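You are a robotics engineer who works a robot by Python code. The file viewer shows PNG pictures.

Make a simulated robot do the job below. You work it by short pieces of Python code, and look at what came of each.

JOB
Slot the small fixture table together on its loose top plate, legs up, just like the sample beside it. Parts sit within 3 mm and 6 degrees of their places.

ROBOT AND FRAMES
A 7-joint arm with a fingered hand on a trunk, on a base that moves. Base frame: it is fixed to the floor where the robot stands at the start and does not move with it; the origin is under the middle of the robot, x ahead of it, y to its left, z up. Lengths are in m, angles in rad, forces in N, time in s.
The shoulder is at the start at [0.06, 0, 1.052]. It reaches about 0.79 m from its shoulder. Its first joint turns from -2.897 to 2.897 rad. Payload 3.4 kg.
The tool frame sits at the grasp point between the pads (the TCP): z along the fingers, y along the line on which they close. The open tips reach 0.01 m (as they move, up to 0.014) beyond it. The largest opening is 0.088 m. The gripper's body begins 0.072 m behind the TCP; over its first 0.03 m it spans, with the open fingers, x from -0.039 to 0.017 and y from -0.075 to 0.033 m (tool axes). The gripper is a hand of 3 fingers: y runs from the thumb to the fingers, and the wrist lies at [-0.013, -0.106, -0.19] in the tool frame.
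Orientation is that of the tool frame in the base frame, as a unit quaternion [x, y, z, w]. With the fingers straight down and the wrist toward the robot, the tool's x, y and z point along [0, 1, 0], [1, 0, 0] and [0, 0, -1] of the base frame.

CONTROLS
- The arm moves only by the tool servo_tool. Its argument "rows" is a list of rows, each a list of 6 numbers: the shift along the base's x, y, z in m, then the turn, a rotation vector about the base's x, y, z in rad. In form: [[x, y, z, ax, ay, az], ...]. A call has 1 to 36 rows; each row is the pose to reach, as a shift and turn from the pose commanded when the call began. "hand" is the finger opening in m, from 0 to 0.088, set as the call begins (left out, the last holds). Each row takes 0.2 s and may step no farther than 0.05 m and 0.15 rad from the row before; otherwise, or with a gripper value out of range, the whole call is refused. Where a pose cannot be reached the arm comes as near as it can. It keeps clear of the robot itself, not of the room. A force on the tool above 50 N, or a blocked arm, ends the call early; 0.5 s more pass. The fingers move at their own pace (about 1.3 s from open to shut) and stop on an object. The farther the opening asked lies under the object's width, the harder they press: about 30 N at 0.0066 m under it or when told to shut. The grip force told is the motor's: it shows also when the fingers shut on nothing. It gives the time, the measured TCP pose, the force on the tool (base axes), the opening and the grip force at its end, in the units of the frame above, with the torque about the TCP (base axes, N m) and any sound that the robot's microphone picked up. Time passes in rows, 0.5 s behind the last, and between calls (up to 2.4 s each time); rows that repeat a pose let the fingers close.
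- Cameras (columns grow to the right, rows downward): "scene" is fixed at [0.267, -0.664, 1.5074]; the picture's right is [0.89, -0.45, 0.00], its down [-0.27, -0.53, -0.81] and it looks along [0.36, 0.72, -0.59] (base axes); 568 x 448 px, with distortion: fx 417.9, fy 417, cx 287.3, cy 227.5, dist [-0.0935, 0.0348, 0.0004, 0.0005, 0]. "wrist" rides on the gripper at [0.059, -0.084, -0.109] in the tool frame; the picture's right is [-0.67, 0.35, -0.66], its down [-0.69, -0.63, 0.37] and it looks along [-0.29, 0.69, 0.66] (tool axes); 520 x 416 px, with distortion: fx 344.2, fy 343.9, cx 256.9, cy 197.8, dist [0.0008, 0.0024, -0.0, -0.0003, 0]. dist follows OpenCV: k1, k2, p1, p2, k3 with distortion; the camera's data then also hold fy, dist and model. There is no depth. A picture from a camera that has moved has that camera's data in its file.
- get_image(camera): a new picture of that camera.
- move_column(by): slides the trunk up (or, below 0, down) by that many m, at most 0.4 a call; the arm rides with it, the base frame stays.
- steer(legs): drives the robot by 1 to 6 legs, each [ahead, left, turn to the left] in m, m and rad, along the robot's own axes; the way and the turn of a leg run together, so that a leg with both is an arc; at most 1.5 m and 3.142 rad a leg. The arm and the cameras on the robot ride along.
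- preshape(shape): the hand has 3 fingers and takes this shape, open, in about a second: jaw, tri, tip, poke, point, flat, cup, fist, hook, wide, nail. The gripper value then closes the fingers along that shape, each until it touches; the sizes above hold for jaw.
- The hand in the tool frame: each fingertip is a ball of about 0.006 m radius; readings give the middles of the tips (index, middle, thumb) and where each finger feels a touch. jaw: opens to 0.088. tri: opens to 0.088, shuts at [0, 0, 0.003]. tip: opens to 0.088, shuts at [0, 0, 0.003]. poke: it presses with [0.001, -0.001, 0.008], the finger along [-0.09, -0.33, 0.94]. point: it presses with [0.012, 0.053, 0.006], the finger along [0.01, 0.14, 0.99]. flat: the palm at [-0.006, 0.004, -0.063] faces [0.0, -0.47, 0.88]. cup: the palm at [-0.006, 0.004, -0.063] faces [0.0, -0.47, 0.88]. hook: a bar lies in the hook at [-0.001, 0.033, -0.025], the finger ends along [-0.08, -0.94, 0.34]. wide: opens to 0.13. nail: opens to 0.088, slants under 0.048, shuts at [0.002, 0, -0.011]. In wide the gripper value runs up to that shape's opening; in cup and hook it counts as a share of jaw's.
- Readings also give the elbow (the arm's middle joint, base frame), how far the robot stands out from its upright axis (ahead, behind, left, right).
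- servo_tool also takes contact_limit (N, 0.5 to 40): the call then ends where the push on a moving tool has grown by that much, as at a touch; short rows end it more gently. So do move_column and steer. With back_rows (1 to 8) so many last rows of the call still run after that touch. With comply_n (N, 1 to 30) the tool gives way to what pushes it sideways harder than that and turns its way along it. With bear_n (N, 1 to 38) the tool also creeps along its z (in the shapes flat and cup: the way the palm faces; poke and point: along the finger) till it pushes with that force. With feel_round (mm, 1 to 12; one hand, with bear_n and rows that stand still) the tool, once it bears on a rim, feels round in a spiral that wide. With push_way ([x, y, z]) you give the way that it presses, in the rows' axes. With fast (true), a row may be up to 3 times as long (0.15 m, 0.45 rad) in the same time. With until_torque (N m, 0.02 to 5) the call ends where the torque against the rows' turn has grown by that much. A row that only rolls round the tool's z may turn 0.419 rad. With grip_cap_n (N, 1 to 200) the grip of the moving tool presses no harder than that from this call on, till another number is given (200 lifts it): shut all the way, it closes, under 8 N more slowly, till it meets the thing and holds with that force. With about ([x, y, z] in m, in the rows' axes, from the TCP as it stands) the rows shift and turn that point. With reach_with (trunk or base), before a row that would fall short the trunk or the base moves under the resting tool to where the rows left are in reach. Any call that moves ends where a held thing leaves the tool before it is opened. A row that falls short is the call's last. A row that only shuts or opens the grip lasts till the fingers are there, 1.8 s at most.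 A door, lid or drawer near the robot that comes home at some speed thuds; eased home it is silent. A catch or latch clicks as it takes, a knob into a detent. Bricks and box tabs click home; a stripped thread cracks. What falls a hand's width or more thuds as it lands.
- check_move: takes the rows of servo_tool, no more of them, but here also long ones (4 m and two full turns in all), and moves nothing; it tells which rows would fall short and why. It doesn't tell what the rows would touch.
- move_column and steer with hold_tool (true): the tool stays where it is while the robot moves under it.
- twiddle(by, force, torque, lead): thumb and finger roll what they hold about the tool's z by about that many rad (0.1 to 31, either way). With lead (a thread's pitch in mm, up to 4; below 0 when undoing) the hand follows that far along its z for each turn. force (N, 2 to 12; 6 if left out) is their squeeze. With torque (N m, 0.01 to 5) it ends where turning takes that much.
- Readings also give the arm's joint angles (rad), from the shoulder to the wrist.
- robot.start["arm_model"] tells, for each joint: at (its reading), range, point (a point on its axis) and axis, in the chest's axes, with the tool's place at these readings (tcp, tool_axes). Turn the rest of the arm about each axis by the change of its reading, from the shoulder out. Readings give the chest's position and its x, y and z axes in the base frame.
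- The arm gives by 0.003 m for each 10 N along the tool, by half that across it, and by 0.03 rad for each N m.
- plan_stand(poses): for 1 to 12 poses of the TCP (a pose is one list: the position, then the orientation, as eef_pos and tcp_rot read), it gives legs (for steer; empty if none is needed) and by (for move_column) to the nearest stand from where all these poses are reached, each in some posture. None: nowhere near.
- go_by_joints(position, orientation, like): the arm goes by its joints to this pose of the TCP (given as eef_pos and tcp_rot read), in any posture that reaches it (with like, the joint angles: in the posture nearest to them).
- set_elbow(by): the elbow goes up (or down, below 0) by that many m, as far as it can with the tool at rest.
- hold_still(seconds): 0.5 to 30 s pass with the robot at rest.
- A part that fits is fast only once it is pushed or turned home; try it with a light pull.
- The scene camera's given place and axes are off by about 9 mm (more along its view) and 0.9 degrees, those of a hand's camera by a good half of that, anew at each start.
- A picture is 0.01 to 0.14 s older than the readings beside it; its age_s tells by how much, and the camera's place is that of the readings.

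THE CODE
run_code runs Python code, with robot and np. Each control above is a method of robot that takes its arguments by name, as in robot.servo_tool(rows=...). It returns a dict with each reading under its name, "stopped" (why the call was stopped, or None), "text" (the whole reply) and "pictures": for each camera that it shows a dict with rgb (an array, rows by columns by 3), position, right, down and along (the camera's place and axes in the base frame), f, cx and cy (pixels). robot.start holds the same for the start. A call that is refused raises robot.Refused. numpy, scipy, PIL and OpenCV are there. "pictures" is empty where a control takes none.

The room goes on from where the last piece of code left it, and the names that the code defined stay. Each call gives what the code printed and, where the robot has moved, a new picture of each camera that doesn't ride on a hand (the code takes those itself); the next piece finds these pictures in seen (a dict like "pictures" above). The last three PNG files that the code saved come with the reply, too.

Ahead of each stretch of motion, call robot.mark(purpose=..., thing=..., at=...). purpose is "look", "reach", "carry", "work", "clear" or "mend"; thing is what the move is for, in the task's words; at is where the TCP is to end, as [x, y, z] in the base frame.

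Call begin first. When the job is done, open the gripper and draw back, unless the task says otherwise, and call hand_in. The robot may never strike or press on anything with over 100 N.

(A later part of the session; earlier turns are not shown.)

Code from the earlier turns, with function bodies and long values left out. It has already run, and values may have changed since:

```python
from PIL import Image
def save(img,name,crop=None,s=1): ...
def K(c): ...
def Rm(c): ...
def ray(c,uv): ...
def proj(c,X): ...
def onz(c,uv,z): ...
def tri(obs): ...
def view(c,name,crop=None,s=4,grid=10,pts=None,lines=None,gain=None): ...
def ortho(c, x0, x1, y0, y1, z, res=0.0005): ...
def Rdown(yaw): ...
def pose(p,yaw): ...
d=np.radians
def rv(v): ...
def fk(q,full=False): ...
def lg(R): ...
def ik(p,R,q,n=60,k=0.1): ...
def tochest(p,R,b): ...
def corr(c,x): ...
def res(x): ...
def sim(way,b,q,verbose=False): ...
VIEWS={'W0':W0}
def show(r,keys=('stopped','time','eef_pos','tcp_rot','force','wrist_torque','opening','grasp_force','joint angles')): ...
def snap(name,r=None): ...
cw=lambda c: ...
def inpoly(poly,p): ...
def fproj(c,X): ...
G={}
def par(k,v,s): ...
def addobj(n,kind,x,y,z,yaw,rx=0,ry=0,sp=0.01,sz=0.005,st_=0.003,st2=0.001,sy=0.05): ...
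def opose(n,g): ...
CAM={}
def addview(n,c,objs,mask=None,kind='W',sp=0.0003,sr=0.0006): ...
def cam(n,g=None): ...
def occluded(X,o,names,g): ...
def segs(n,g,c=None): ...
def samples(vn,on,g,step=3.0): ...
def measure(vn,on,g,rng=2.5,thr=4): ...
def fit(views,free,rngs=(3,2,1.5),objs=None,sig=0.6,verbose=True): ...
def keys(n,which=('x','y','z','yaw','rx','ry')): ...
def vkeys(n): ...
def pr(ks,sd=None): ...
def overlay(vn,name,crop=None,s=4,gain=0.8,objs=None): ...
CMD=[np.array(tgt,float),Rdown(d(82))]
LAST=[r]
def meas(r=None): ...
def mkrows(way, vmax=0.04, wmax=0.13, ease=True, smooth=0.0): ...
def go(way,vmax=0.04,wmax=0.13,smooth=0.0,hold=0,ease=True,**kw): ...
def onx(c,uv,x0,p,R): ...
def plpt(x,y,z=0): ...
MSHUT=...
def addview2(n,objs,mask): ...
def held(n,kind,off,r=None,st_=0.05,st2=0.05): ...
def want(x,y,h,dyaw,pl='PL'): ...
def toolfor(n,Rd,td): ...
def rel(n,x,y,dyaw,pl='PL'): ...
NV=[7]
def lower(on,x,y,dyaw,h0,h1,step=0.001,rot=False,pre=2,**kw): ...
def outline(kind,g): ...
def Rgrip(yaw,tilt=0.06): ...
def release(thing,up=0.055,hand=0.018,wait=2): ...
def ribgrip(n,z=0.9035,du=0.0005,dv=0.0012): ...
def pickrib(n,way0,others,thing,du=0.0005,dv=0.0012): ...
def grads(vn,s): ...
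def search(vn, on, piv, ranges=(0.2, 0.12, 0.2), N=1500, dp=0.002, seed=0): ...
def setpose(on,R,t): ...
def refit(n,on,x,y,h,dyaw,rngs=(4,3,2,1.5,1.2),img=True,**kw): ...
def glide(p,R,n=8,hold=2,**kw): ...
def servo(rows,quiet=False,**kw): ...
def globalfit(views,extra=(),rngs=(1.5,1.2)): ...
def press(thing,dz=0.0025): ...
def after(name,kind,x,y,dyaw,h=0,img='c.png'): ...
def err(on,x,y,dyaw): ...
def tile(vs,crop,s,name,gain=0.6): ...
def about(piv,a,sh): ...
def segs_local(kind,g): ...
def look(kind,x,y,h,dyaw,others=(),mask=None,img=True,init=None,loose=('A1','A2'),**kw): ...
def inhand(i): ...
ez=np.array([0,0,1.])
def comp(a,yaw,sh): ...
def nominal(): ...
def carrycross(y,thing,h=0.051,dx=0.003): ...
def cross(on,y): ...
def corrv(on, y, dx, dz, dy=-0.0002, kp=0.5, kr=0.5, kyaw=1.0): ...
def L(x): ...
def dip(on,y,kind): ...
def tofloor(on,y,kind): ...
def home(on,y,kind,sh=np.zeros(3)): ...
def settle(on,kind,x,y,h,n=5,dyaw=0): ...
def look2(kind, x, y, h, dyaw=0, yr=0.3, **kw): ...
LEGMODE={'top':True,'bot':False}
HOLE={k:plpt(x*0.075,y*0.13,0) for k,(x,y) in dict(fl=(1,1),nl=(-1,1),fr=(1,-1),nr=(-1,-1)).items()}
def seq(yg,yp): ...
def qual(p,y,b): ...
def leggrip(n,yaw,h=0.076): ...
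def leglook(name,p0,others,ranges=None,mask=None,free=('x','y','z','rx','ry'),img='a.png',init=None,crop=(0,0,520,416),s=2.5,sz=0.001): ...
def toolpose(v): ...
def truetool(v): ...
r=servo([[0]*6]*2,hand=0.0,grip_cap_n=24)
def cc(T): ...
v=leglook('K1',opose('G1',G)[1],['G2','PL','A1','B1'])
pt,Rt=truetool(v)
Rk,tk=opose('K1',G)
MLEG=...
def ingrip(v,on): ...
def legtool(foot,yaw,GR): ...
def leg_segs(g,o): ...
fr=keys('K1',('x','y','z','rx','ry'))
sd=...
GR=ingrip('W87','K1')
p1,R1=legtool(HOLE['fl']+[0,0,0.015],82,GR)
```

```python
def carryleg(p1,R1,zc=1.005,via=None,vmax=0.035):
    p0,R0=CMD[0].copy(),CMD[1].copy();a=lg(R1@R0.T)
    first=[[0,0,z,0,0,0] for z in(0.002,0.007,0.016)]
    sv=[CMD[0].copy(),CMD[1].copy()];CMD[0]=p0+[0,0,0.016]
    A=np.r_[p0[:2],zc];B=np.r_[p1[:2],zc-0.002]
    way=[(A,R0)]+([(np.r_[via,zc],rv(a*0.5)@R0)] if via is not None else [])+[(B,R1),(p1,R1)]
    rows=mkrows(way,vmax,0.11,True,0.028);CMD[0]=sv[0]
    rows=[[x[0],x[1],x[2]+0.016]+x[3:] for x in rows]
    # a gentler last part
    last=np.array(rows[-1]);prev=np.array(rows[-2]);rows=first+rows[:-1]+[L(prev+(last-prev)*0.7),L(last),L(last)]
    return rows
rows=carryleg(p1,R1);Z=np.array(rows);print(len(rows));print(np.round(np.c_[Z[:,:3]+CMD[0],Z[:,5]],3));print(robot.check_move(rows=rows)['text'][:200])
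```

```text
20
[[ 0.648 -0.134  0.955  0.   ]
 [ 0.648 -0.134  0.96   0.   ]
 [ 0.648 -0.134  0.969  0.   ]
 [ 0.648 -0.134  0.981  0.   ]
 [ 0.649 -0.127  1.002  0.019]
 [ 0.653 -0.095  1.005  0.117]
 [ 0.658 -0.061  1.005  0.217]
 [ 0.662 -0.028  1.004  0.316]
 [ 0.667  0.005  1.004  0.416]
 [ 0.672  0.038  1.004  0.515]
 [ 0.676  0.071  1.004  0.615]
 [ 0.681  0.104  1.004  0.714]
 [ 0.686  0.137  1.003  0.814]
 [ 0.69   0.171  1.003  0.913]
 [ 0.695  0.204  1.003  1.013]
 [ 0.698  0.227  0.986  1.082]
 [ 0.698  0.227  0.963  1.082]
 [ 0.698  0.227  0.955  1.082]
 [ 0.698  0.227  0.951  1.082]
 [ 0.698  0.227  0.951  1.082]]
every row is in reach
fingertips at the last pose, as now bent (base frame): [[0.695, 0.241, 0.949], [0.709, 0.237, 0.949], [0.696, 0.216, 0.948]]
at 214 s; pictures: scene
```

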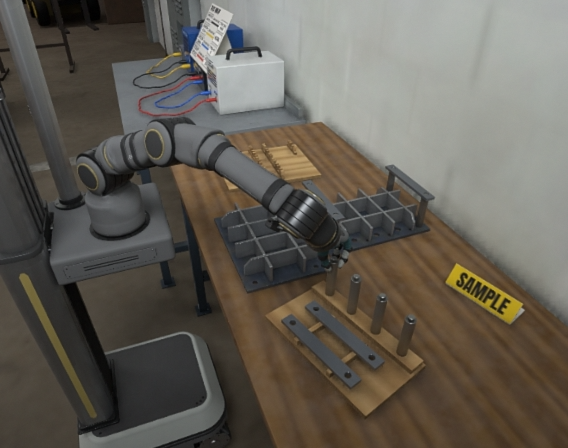

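```python
def ss(t):t=np.clip(t,0,1);return (1-np.cos(np.pi*t))/2
def arch(p1,R1,zc,nup=6,nh=None,ndn=6,o1=2,o2=2,hold=2,bow=np.zeros(2),vm=0.04):
    p0,R0=CMD;a=lg(R1@R0.T);dxy=np.array(p1[:2])-p0[:2]
    nh=nh or int(np.ceil(max(np.linalg.norm(dxy)/vm,np.linalg.norm(a)/0.13)*np.pi/2))
    s1=nup-o1;s2=s1+nh-o2;N=s2+ndn;rows=[]
    for i in range(1,N+1):
        h=ss((i-s1)/nh);u=np.clip(i/nup,0,1);u=ss(u**1.25)
        z=(zc-p0[2])*u+(p1[2]-zc)*ss((i-s2)/ndn)
        rows.append(L(np.r_[dxy*h+np.array(bow)*np.sin(np.pi*h),z,a*h]))
    return rows+[rows[-1]]*hold
rows=arch(p1,R1,1.006,vm=0.044);Z=np.array(rows);print(len(rows));print(np.round(np.c_[Z[:,:3]+CMD[0],Z[:,5]],3).tolist())
robot.mark(purpose='carry',thing='leg',at=list(map(float,p1-[0,0,0.015])))
r=servo(rows)
print(r['fingertips'],r['joint angles'])
def heldleg(hole,GR,others,crop=(90,200,350,400),s=5,name='K',sz=0.0006):
    v='W%d'%NV[0];NV[0]+=1;snap(v,LAST[0]);addview2(v,['PL']+list(others),MLEG);nominal()
    pm,Rm_=meas(LAST[0]);addobj(name,'leg',*(pm+Rm_@GR[0]),0,sp=0.005,sz=0.002,st_=0.05,st2=0.05,sy=1e-4)
    CAM[v]['occ']=[name]
    fit([v],vkeys(v),rngs=(6,4,3,2,1.5),verbose=False)
    pt,Rt=truetool(v);ft=pt+Rt@GR[0];ax=Rt@GR[1]
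    addobj(name,'leg',*ft,0,rx=-ax[1],ry=ax[0],sp=0.003,sz=sz,st_=0.05,st2=0.05,sy=1e-4)
    CAM[v]['objs']=[name]+CAM[v]['objs'];CAM[v]['occ']=[]
    fr=keys(name,('x','y','z','rx','ry'))
    sd=fit([v],fr+vkeys(v),rngs=(5,3,2,1.5,1.2));pr(vkeys(v))
    Rk,tk=opose(name,G);tip=tk-Rk[:,2]*0.006
    print('foot-hole mm',np.round((tk-hole)*1e3,2),'tip',np.round((tip-hole)*1e3,2),'lean x,y mrad',np.round(Rk[:2,2]*1e3),'sd',[round(sd[k]*1e3,2) for k in fr]);g=ingrip(v,name);print('in grip',np.round(g[0]*1e3,2),np.round(g[1]*1e3))
    overlay(v,'a.png',crop,s);return v,Rk,tk
v,Rk,tk=heldleg(HOLE['fl'],GR,['A1','A2','B4','B3'],crop=(0,0,520,416),s=2.5)
```

```text
24
[[0.648, -0.134, 0.955, 0.0], [0.648, -0.134, 0.961, 0.0], [0.648, -0.134, 0.973, 0.0], [0.648, -0.134, 0.988, 0.0], [0.648, -0.129, 1.001, 0.014], [0.65, -0.116, 1.006, 0.054], [0.653, -0.094, 1.006, 0.118], [0.657, -0.066, 1.006, 0.204], [0.662, -0.032, 1.006, 0.306], [0.667, 0.007, 1.006, 0.421], [0.673, 0.047, 1.006, 0.541], [0.679, 0.087, 1.006, 0.661], [0.684, 0.125, 1.006, 0.776], [0.689, 0.159, 1.006, 0.878], [0.693, 0.187, 1.006, 0.964], [0.696, 0.209, 1.006, 1.028], [0.698, 0.222, 1.002, 1.068], [0.698, 0.227, 0.992, 1.082], [0.698, 0.227, 0.979, 1.082], [0.698, 0.227, 0.965, 1.082], [0.698, 0.227, 0.955, 1.082], [0.698, 0.227, 0.951, 1.082], [0.698, 0.227, 0.951, 1.082], [0.698, 0.227, 0.951, 1.082]]
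stop:  | t 219.4 pos [0.6978, 0.2287, 0.9515] err mm [-0.3  2.   0.3] mrad [ 0.7 -0.2 -2.8] F [0.32, 0.11, -2.43] T [0.01, -0.02, -0.01] open 0.0133 grip 24.2
{'touch': [[0.0029, 0.0099, 0.0019], [-0.0081, 0.0103, 0.0028], [-0.0013, -0.0082, 0.0023]]}
[[0.0038, 0.0126, 0.003], [-0.0101, 0.0127, 0.0031], [-0.0008, -0.0103, 0.0022]] [0.3, 0.515, -0.077, 1.595, 0.735, 1.363, -2.173]
W88/K:56,0.29 W88/PL:124,0.21 W88/A1:164,0.15 W88/A2:11,0.37 W88/B4:200,0.23
vW88.0=0.31, vW88.1=0.39, vW88.2=-0.62, vW88.3=-0.51, vW88.4=-1.66, vW88.5=0.83
foot-hole mm [1.000e-02 1.930e+00 1.467e+01] tip [-0.01  1.94  8.67] lean x,y mrad [ 4. -3.] sd [np.float64(0.38), np.float64(0.36), np.float64(0.58), np.float64(5.89), np.float64(4.57)]
in grip [-1.54 -3.11 77.69] [ -13.   71. -997.]
at 219 s; pictures: scene, a.png
```

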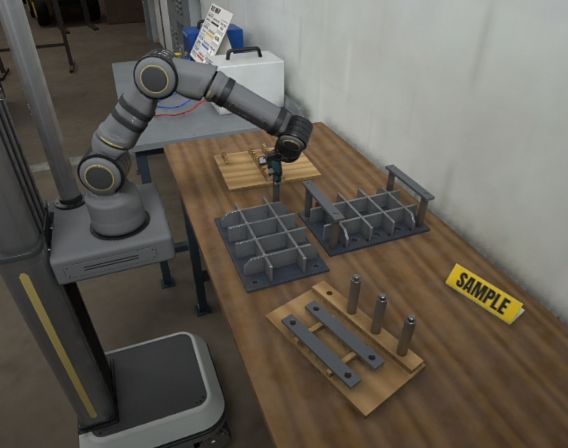

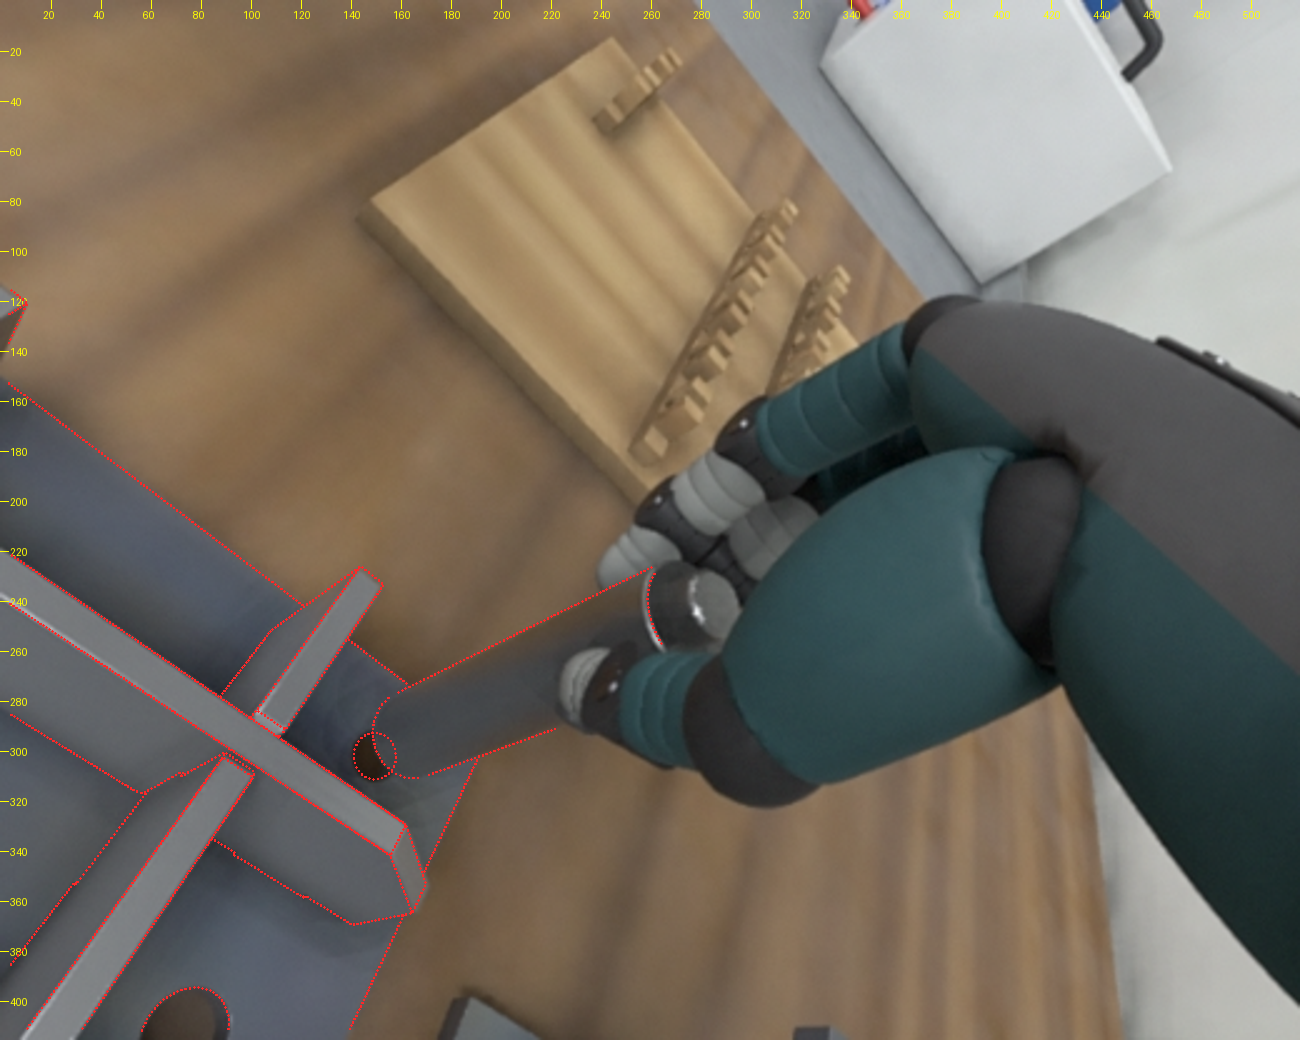

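```python
vv=np.array([0,-0.0008,-0.0065,0,0,0])
r=servo([L(vv*f) for f in(0.2,0.55,0.85,1,1,1)])
v,Rk,tk=heldleg(HOLE['fl'],GR,['A1','A2','B4','B3'])
```

```text
stop: stopped in row 6: the held thing left the tool; the commanded pose is now the measured one | t 221.3 pos [0.6977, 0.2257, 0.9451] err mm [0. 0. 0.] mrad [0. 0. 0.] F [0.43, 0.15, -1.01] T [0.0, -0.01, -0.01] open 0.0001 grip 6.2
W89/K:16,0.29 W89/PL:132,0.12 W89/A1:174,0.15 W89/A2:18,0.13 W89/B4:217,0.23
vW89.0=0.71, vW89.1=-0.28, vW89.2=-0.83, vW89.3=1.08, vW89.4=-0.01, vW89.5=0.48
foot-hole mm [-0.57 -1.19  8.32] tip [-0.67 -1.24  2.32] lean x,y mrad [16.  9.] sd [np.float64(0.72), np.float64(0.79), np.float64(0.59), np.float64(12.25), np.float64(9.67)]
in grip [-1.54 -4.82 77.35] [ -24.   82. -996.]
at 222 s; pictures: scene, a.png
```

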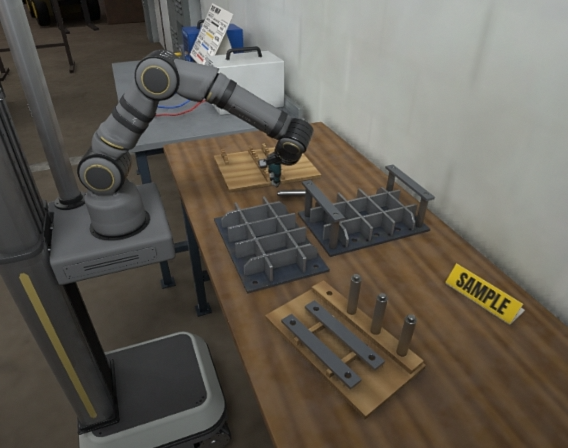

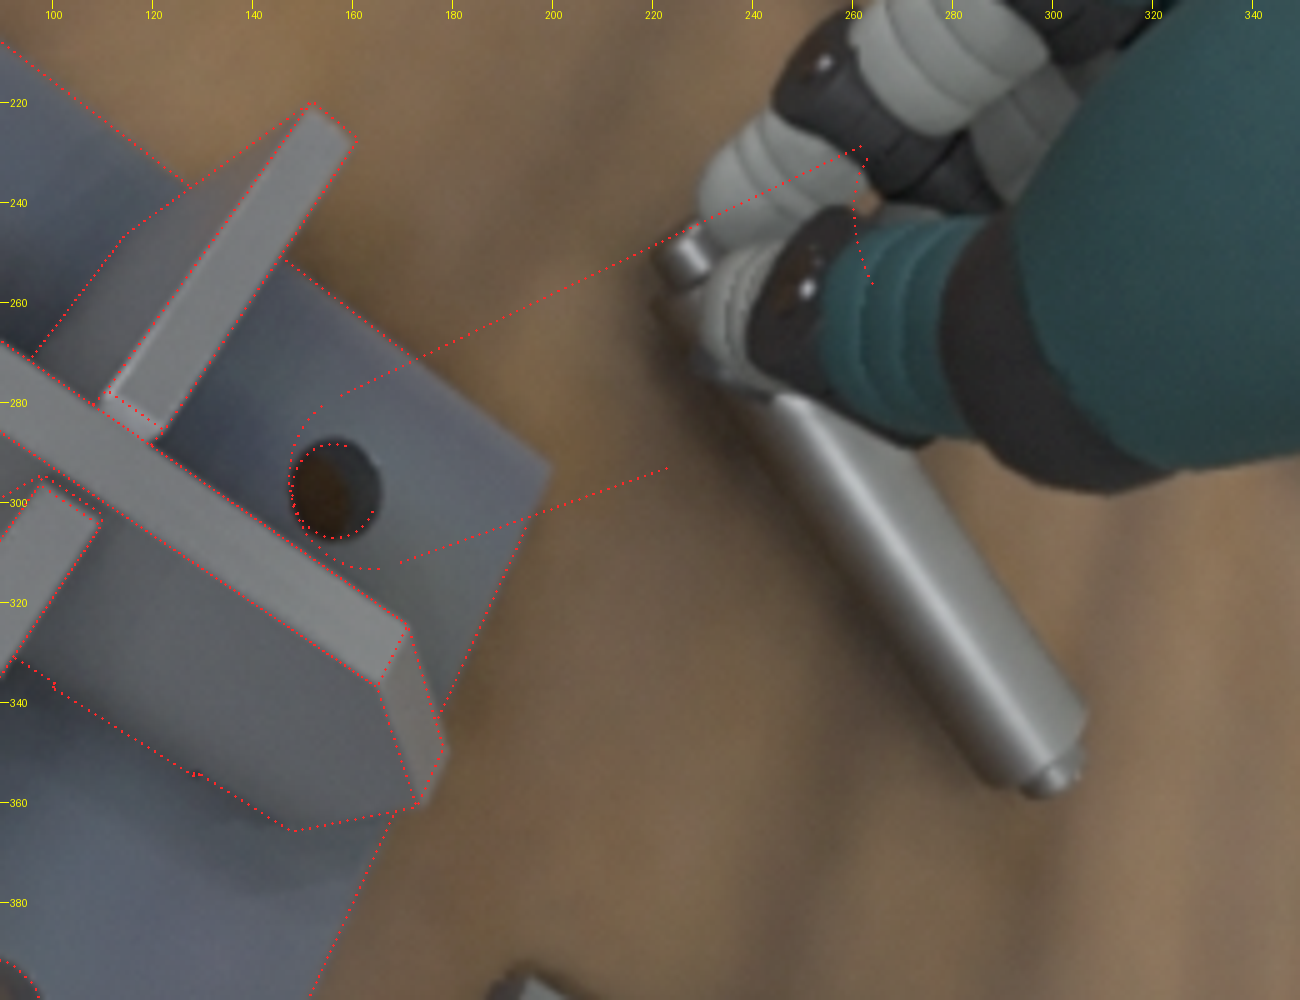

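```python
print(r['text'])
S2=robot.get_image(camera='scene')['pictures']['scene']
view(S2,'b.png',(205,135,345,275),8,gain=0.8)
v='W%d'%NV[0];NV[0]+=1;snap(v,LAST[0]);view(VIEWS[v],'a.png',(0,0,520,416),2.5,gain=0.8)
```

```text
time: 221.3
eef_pos: [0.6977, 0.2257, 0.9451]
tcp_rot: [0.071, 0.997, 0.035, 0.008]
force: [0.7, 0.6, 0.3]
mean force: [0.43, 0.15, -1.01]
wrist_torque: [0.0, -0.01, -0.01]
opening: 0.0001
grasp_force: 6.2
shape: jaw
fingertips: [[0.0058, 0.0063, 0.0033], [-0.0091, 0.0041, 0.0029], [-0.0007, -0.0041, 0.0025]]
joint angles: [0.304, 0.527, -0.075, 1.599, 0.737, 1.351, -2.185]
elbow: [0.4377, 0.2349, 1.2608]
joints allow a turn about the tool's z of: [1.396, -1.92]
trunk travel left (down, up): [-0.526, 0.064]
robot x, y, heading: [0.2359, 0.3025, -0.087]
stands out: [0.526, 0.247, 0.255, 0.257]
chest position: [0.2319, 0.3035, 1.0536]
chest axes: [[0.9961, -0.088, 0.0002], [0.088, 0.9961, -0.0003], [-0.0001, 0.0003, 1.0]]
stopped in row 6: the held thing left the tool; the commanded pose is now the measured one
at 222 s; pictures: b.png, a.png
```

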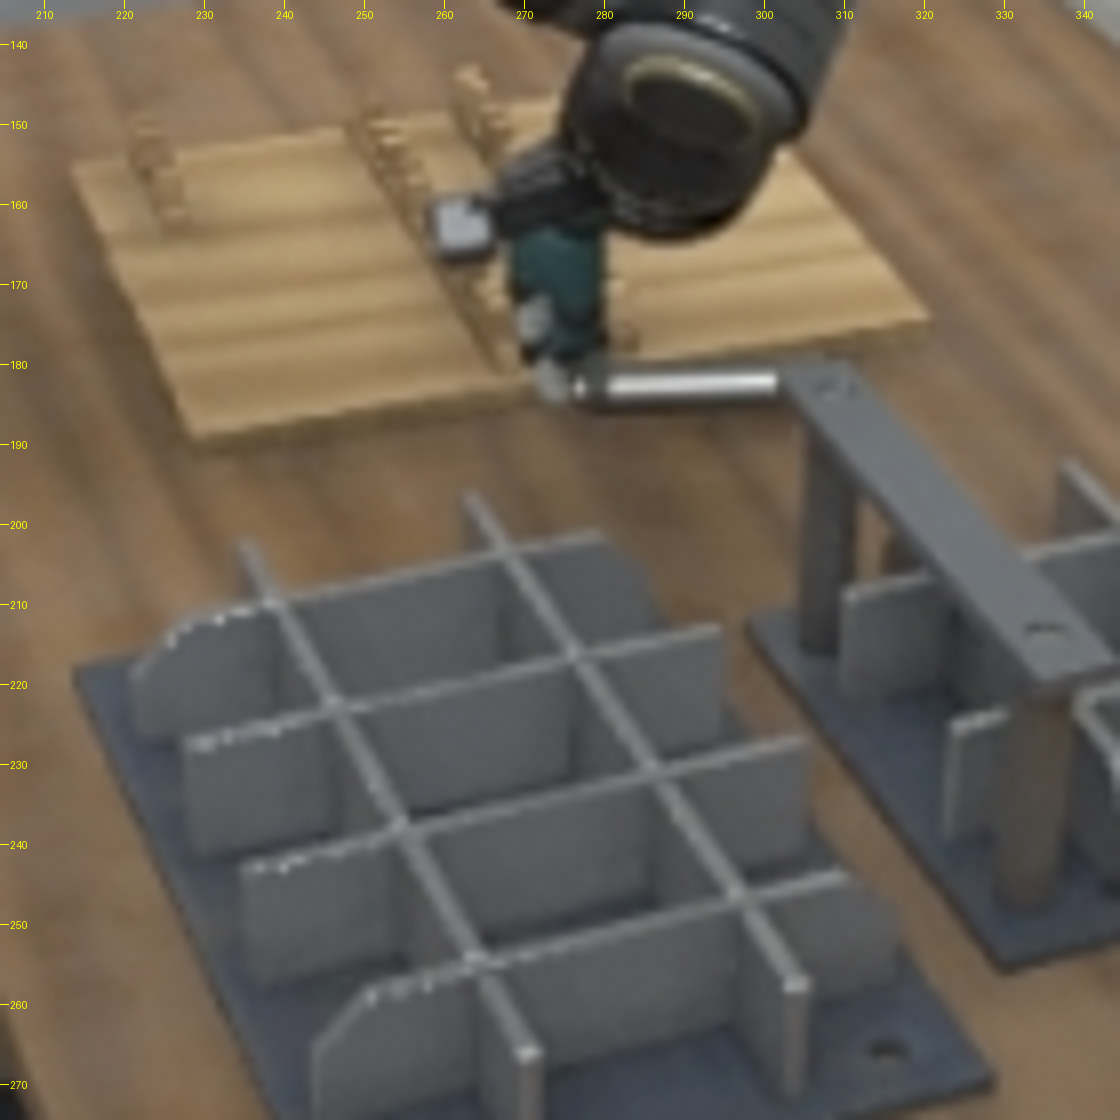

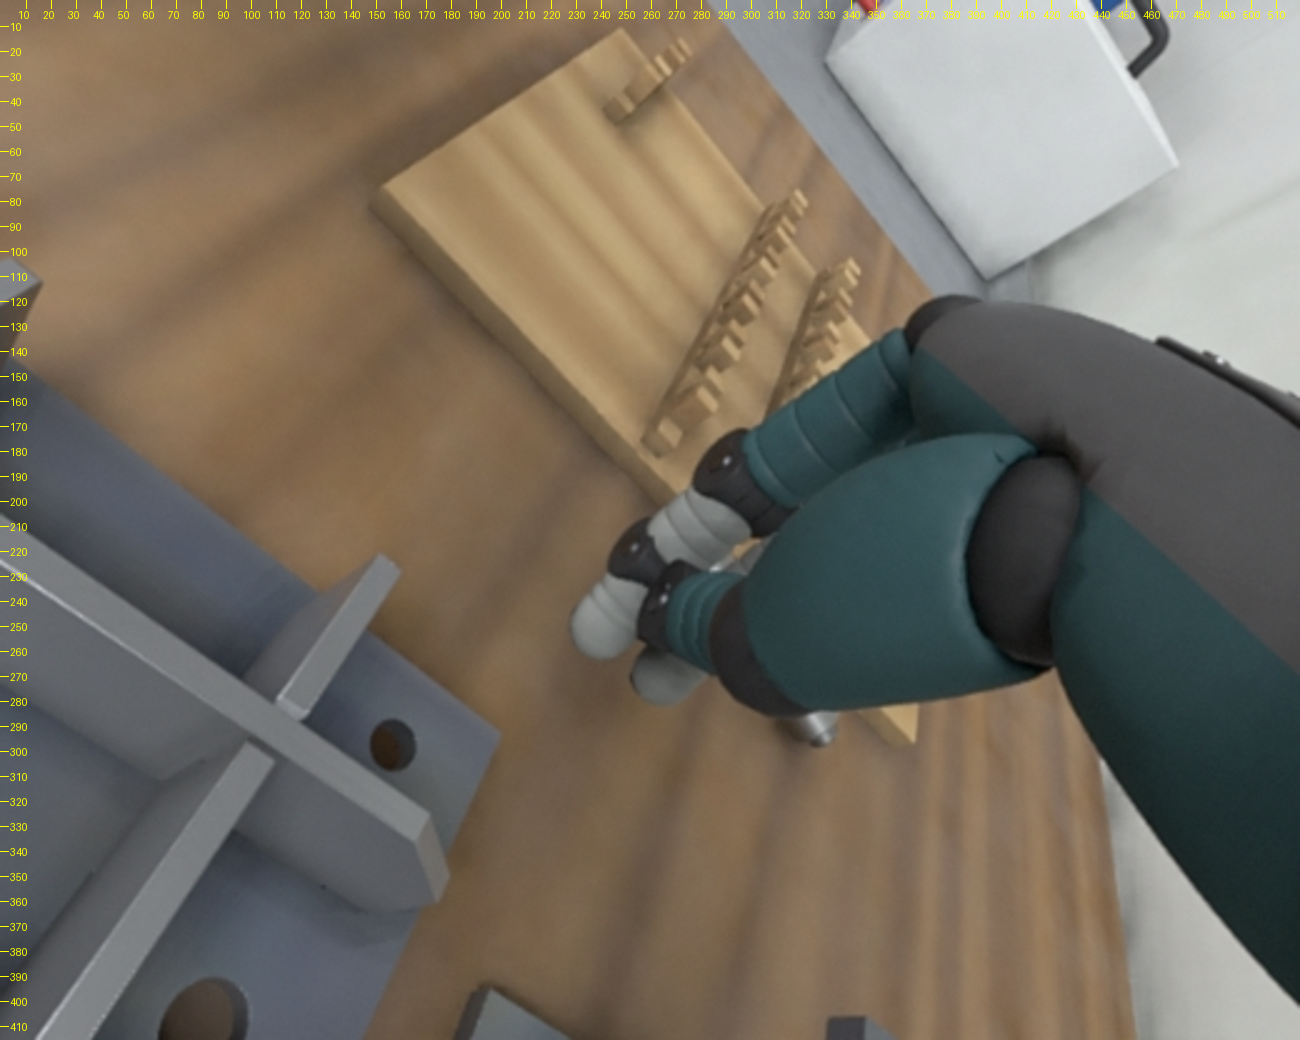

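```python
g=robot.get_image(camera='scene');S3=g['pictures']['scene'];print(g.get('time'),g['text'][:300])
view(S3,'b.png',(205,135,345,275),8,gain=0.8)
v='W%d'%NV[0];NV[0]+=1;snap(v,LAST[0]);view(VIEWS[v],'a.png',(0,0,520,416),2.5,gain=0.8)
```

```text
None taken
at 222 s; pictures: b.png, a.png
```

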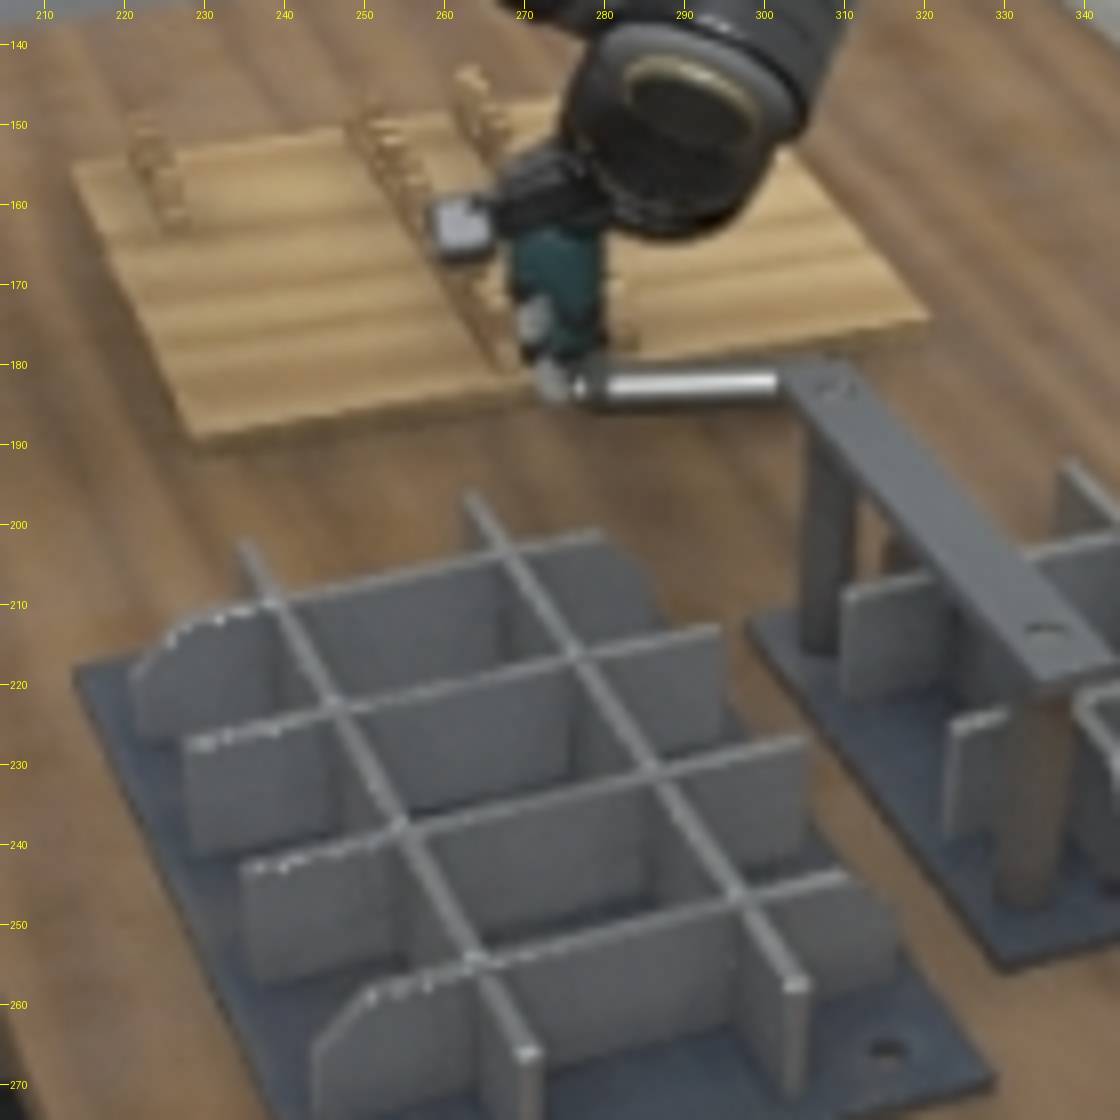

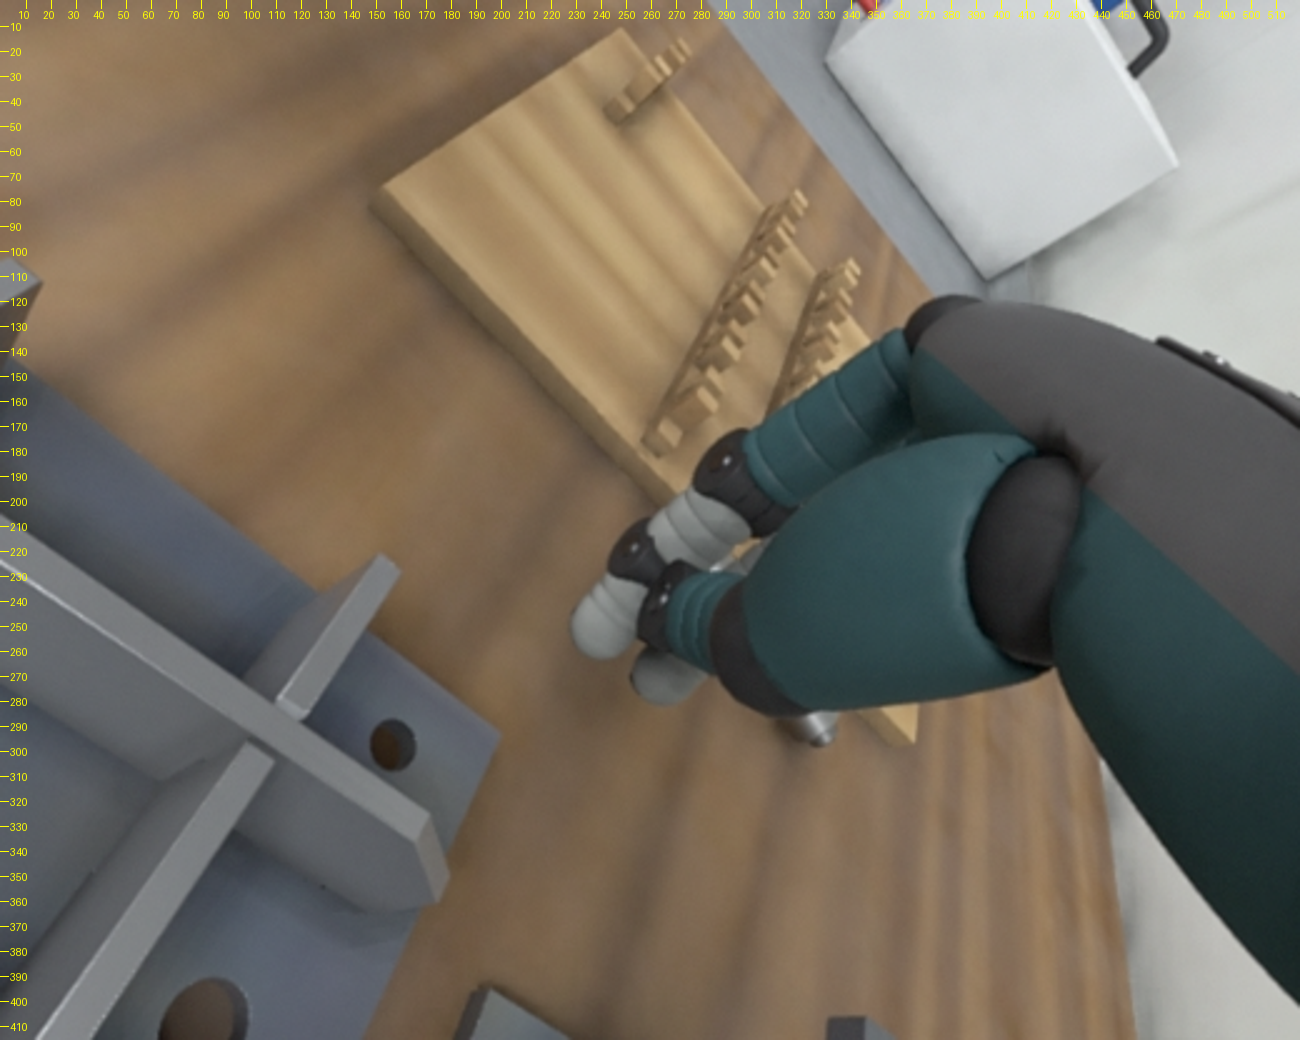

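```python
addview('S3',S3,[],None,'S');cS=cam('S3');cW=None
addview2(v,['PL','A1','B4','A2'],MSHUT+[[(225,240),(260,230),(340,260),(340,300),(250,285),(225,265)]]);nominal();fit([v],vkeys(v),rngs=(4,3,2,1.5));pr(vkeys(v));cW=cam(v)
ZT=0.8527
print('scene leg',onz(cS,[(276.3,182.7),(279,182.6),(301,182)],ZT+0.01))
print('rack top edge',[onz(cS,[(228.8,189),(320.6,174)],ZT+h) for h in(0.008,0.012)])
print('wrist rack corners',[tri([cS,cW],[a,b]) for a,b in(((228.8,189),(151.5,74.5)),((320.6,174),(365.5,296.5)))] if True else 0)
print('wrist leg end',onz(cW,[(328,293.5)],ZT+0.01))
from PIL import Image
view(VIEWS['W87'],'a.png',(135,190,335,330),4.5,gain=0.8);A_=Image.open('a.png').copy()
view(VIEWS['W88'],'a.png',(135,190,335,330),4.5,gain=0.8);B_=Image.open('a.png').copy()
I=Image.new('RGB',(900,1260));I.paste(A_,(0,0));I.paste(B_,(0,630));I.save('a.png')
view(VIEWS[v],'b.png',(230,170,400,320),7,gain=0.8)
```

```text
W91/PL:156,0.11 W91/A1:180,0.17 W91/B4:217,0.23 W91/A2:19,0.25
vW91.0=0.63, vW91.1=-0.22, vW91.2=-0.80, vW91.3=1.11, vW91.4=-0.03, vW91.5=0.45
scene leg [[0.76249106 0.35473138 0.8627    ]
 [0.77019546 0.35159256 0.8627    ]
 [0.83265343 0.32480204 0.8627    ]]
rack top edge [array([[0.61945073, 0.38757548, 0.8607    ],
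       [0.91572081, 0.34536926, 0.8607    ]]), array([[0.61729292, 0.38110158, 0.8647    ],
       [0.91171917, 0.33915803, 0.8647    ]])]
Traceback (most recent call last):
  File "code120", line 6, in <module>
    print('wrist rack corners',[tri([cS,cW],[a,b]) for a,b in(((228.8,189),(151.5,74.5)),((320.6,174),(365.5,296.5)))] if True else 0)
                                ~~~^^^^^^^^^^^^^^^
TypeError: tri() takes 1 positional argument but 2 were given
at 222 s; pictures: none, as the robot has not moved
```

```python
print('rack corners',[tri([(cS,a),(cW,b)]) for a,b in(((228.8,189),(151.5,74.5)),((320.6,174),(365.5,296.5)))])
print('wrist leg end',onz(cW,[(328,293.5)],ZT+0.01))
from PIL import Image
view(VIEWS['W87'],'a.png',(135,190,335,330),4.5,gain=0.8);A_=Image.open('a.png').copy()
view(VIEWS['W88'],'a.png',(135,190,335,330),4.5,gain=0.8);B_=Image.open('a.png').copy()
I=Image.new('RGB',(900,1260));I.paste(A_,(0,0));I.paste(B_,(0,630));I.save('a.png')
view(VIEWS[v],'b.png',(230,170,400,320),7,gain=0.8)
```

```text
rack corners [(array([0.61682267, 0.37852806, 0.86547187]), [array([0.1, 0.2]), array([ 0.3, -0.9])]), (array([0.91441265, 0.34336132, 0.86180269]), [array([-0. ,  0.1]), array([ 0.2, -0.1])])]
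wrist leg end [[0.85148286 0.31249989 0.8627    ]]
at 222 s; pictures: a.png, b.png
```

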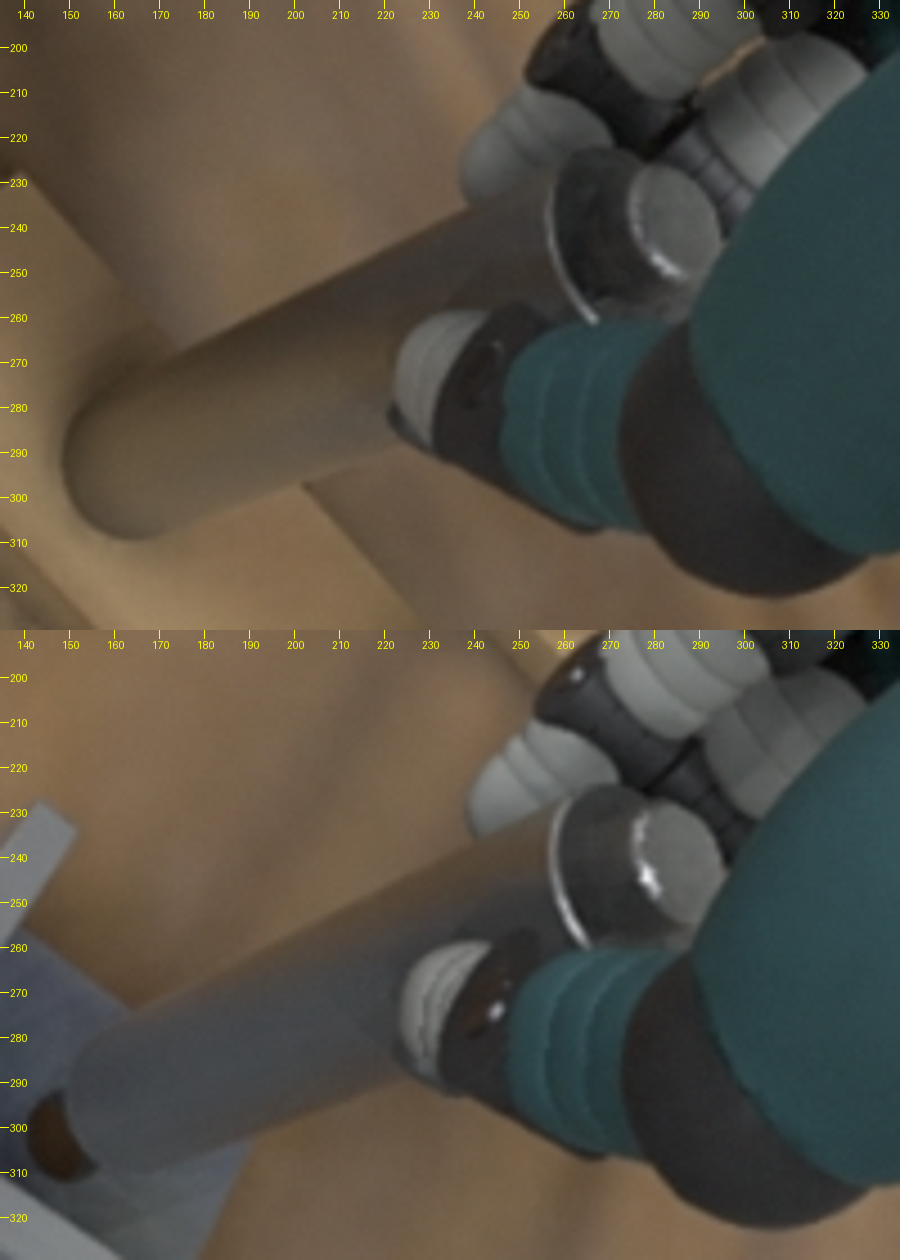

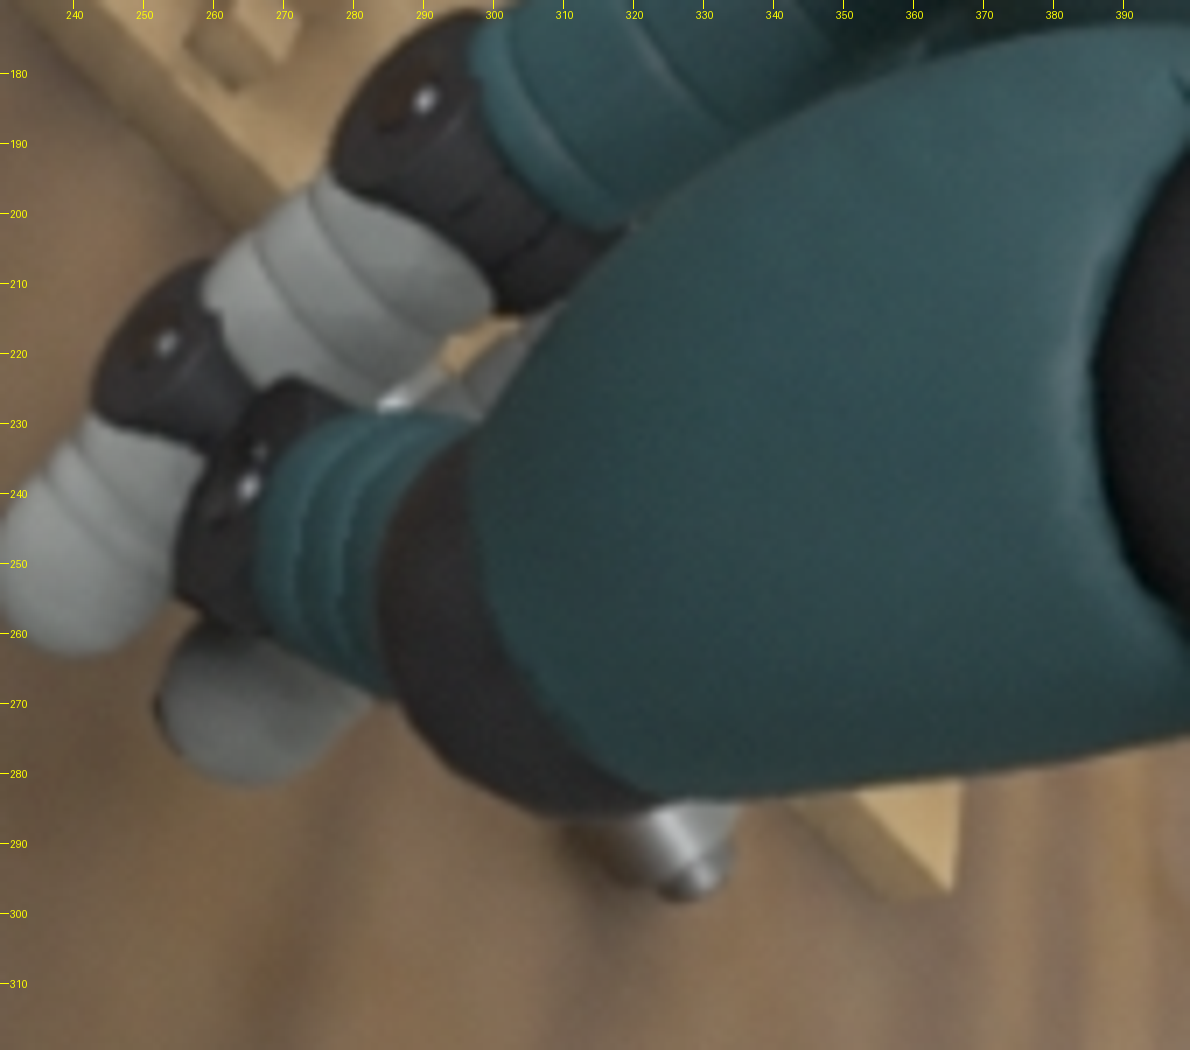

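```python
c0=np.array([0.809,0.334,ZT+0.01]);tyaw=d(-24.5)
def legframe(t,y):  # t: leg's top direction, y: closing direction
    return t,y
def toolR(t,y,phi):
    # leg top direction in tool = (-sin phi,0,-cos phi)
    y=y-t*(y@t);y/=np.linalg.norm(y);a=np.array([-np.sin(phi),0,-np.cos(phi)]);yt=np.array([0,1.,0])
    return np.c_[t,y,np.cross(t,y)]@np.c_[a,yt,np.cross(a,yt)].T
t0=np.array([np.cos(tyaw),np.sin(tyaw),0]);y0=np.cross(ez,t0);y0[2]=0
def follow(poses,q,b,k=0.15):
    out=[];p0,R0=poses[0]
    for p1,R1 in poses[1:]:
        a=lg(R1@R0.T);n=int(max(np.linalg.norm(p1-p0)/0.03,np.linalg.norm(a)/0.1,1));we,wm=0,9
        for s in np.linspace(0,1,n+1)[1:]:
            q,e,m=ik(*tochest(p0+(p1-p0)*s,rv(a*s)@R0,b),q,n=14,k=k);we=max(we,e);wm=min(wm,m)
        out.append((np.round(q,2).tolist(),round(float(we),4),round(float(wm),2)));p0,R0=p1,R1
    return out
b0=(0.232,0.304,-0.087,1.052);q0=np.array(LAST[0]['joint angles'])
for phi in(45,55,65):
    Rp_=toolR(t0,y0,d(phi));pp=c0+t0*0.015
    for yw in(65,40,20,0,-30):
        Rq=toolR(np.array([0,0,1.]),np.array([np.cos(d(yw)),np.sin(d(yw)),0]),d(phi));pq=HOLE['fl']+[0,0,0.06]
        o=follow([tuple(CMD),(pp+[0,0,0.06],Rp_),(pp,Rp_),(pp+[0,0,0.1],Rp_),(pq+[0,0,0.06],Rq),(pq,Rq)],q0,b0)
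        if yw==65:print(phi,'pick',o[1])
        print('    yaw',yw,o[3][1:],o[4])
pp_,RR_,ps,ax=fk(q0,True);print(np.round(ps,3),pp_)
```

```text
45 pick ([0.13, 1.63, 0.04, 0.06, 0.79, 1.89, -0.97], 0.0556, 0.02)
    yaw 65 (0.9403, 0.0) ([-2.86, 2.06, 1.57, 0.03, 2.27, 0.78, 3.0], 1.2836, 0.0)
    yaw 40 (0.99, 0.0) ([-2.76, 2.06, -0.27, 0.03, 0.49, 0.87, 3.0], 1.3603, 0.0)
    yaw 20 (1.1242, 0.0) ([-0.47, 2.06, 1.35, 0.03, 2.08, 1.3, 3.0], 0.7188, 0.0)
    yaw 0 (1.1588, 0.0) ([2.53, 2.06, 0.33, 0.03, 1.13, 2.01, -0.59], 1.0441, 0.0)
    yaw -30 (0.0378, 0.02) ([-1.05, 0.69, -0.87, 1.9, -0.67, 0.81, 0.97], 0.0, 0.67)
55 pick ([0.11, 1.45, 0.0, 0.33, 0.76, 1.71, -1.15], 0.0303, 0.26)
    yaw 65 (0.1617, 0.0) ([0.22, 0.15, -0.09, 2.49, 2.14, 0.77, -3.0], 0.2504, 0.0)
    yaw 40 (0.1047, 0.0) ([1.69, -1.28, 1.66, 2.56, 2.67, 0.97, -2.78], 0.0, 0.0)
    yaw 20 (0.0127, 0.12) ([-0.73, 0.25, -0.51, 2.46, -2.31, 0.66, 1.68], 0.0, 0.11)
    yaw 0 (0.0134, 0.23) ([-1.15, 0.51, -0.86, 2.24, -1.52, 0.6, 1.37], 0.0, 0.32)
    yaw -30 (0.016, 0.23) ([-1.09, 0.83, -0.89, 1.82, -0.63, 0.91, 0.9], 0.0, 0.75)
65 pick ([0.09, 1.43, -0.0, 0.32, 0.73, 1.61, -1.23], 0.0044, 0.28)
    yaw 65 (0.2702, 0.0) ([0.24, 0.19, -0.07, 2.55, 2.34, 0.92, -3.0], 0.3387, 0.0)
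    yaw 40 (0.2414, 0.0) ([1.59, -1.47, 1.76, 2.57, 2.86, 0.94, -2.84], 0.038, 0.0)
    yaw 20 (0.0, 0.1) ([-1.04, 0.44, -0.75, 2.46, -2.27, 0.78, 1.77], 0.0, 0.1)
    yaw 0 (0.0, 0.34) ([-1.26, 0.7, -0.92, 2.21, -1.44, 0.65, 1.36], 0.0, 0.34)
    yaw -30 (0.0, 0.41) ([-1.09, 0.96, -0.88, 1.74, -0.64, 1.01, 0.85], 0.0, 0.81)
[[ 0.06  -0.001 -0.153]
 [ 0.061 -0.001  0.   ]
 [ 0.098 -0.013  0.068]
 [ 0.213 -0.052  0.208]
 [ 0.308 -0.09   0.185]
 [ 0.474 -0.158  0.074]
 [ 0.477 -0.112  0.021]] [ 0.47018686 -0.03849647 -0.10823455]
at 222 s; pictures: none, as the robot has not moved
```

```python
print('table leg foot',onz(cS,[(201,313)],0.0),'combs',onz(cS,[(266.5,181),(283.5,178)],0.863),[tri([(cS,(265,176)),(cW,(266,174))])])
def wax(phi):return np.array([np.cos(phi),0,-np.sin(phi)])
def aax(phi):return np.array([-np.sin(phi),0,-np.cos(phi)])
def lyinggrip(c0,t0,s,phi,roll,wc=None):
    y0=np.cross(ez,t0);y0/=np.linalg.norm(y0);y=y0*np.cos(roll)+np.array([0,0,1.])*np.sin(roll)
    R=toolR(t0,y,phi);I_,M_,T_=np.array([[4.6,0,2.8],[-9.2,0,2.8],[-0.3,0,1.8]])*1e-3
    mid=(I_+M_+2*T_)/4+[0,0.0005,0]
    return c0+t0*s-R@mid,R,mid
def rows_to(poses):
    return [L(np.r_[p-CMD[0],lg(R@CMD[1].T)]) for p,R in poses]
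for phi in(62,66,70,74):
    pp,Rp_,mid=lyinggrip(c0,t0,0.019,d(phi),d(7))
    o=follow([tuple(CMD),(pp+[0,0,0.035],Rp_),(pp,Rp_)],q0,b0);print(phi,np.round(pp,4),o)
    print('  ',robot.check_move(rows=rows_to([(pp+[0,0,0.035],Rp_),(pp,Rp_)]))['text'][:420])
```

```text
table leg foot [[ 5.47094243e-01  7.47928376e-01 -2.22044605e-16]] combs [[0.73979084 0.37725547 0.863     ]
 [0.79546368 0.37081549 0.863     ]] [(array([0.69847467, 0.29103705, 0.93421282]), [array([ 0.7, -0.3]), array([-2.9, -2. ])])]
62 [0.8259 0.3254 0.8653] [([0.14, 1.51, 0.04, 0.13, 0.82, 1.75, -1.17], 0.012, 0.09), ([0.14, 1.57, 0.04, 0.13, 0.81, 1.71, -1.21], 0.0132, 0.09)]
   would fall short: row 1, 2 (row 1: the arm is stretched; short by 0.013 m and 0.035 rad; no clear posture reaches the last pose from here; it does with the base 0.1 m ahead and 0.0 to the left; it does with the tool turned by [0.157, -0.454, -0.209] rad about the base axes; with reach_with the robot looks for a place from which the rows are in reach)
fingertips at the last pose, as now bent (base frame): [[0.82, 0.32
66 [0.8257 0.3255 0.8652] [([0.13, 1.43, 0.02, 0.25, 0.81, 1.67, -1.24], 0.0002, 0.21), ([0.13, 1.5, 0.03, 0.24, 0.8, 1.63, -1.28], 0.001, 0.21)]
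   every row is in reach
fingertips at the last pose, as now bent (base frame): [[0.82, 0.325, 0.866], [0.834, 0.322, 0.86], [0.831, 0.331, 0.867]]
70 [0.8256 0.3256 0.8652] [([0.13, 1.21, 0.01, 0.65, 0.81, 1.5, -1.41], 0.0, 0.51), ([0.13, 1.27, 0.02, 0.63, 0.81, 1.46, -1.45], 0.0, 0.55)]
   every row is in reach
fingertips at the last pose, as now bent (base frame): [[0.819, 0.326, 0.866], [0.834, 0.322, 0.86], [0.83, 0.331, 0.867]]
74 [0.8254 0.3256 0.8652] [([0.12, 1.1, 0.01, 0.82, 0.82, 1.39, -1.5], 0.0, 0.62), ([0.13, 1.17, 0.01, 0.82, 0.82, 1.35, -1.54], 0.0, 0.66)]
   every row is in reach
fingertips at the last pose, as now bent (base frame): [[0.819, 0.326, 0.865], [0.834, 0.322, 0.861], [0.83, 0.331, 0.867]]
at 222 s; pictures: scene
```

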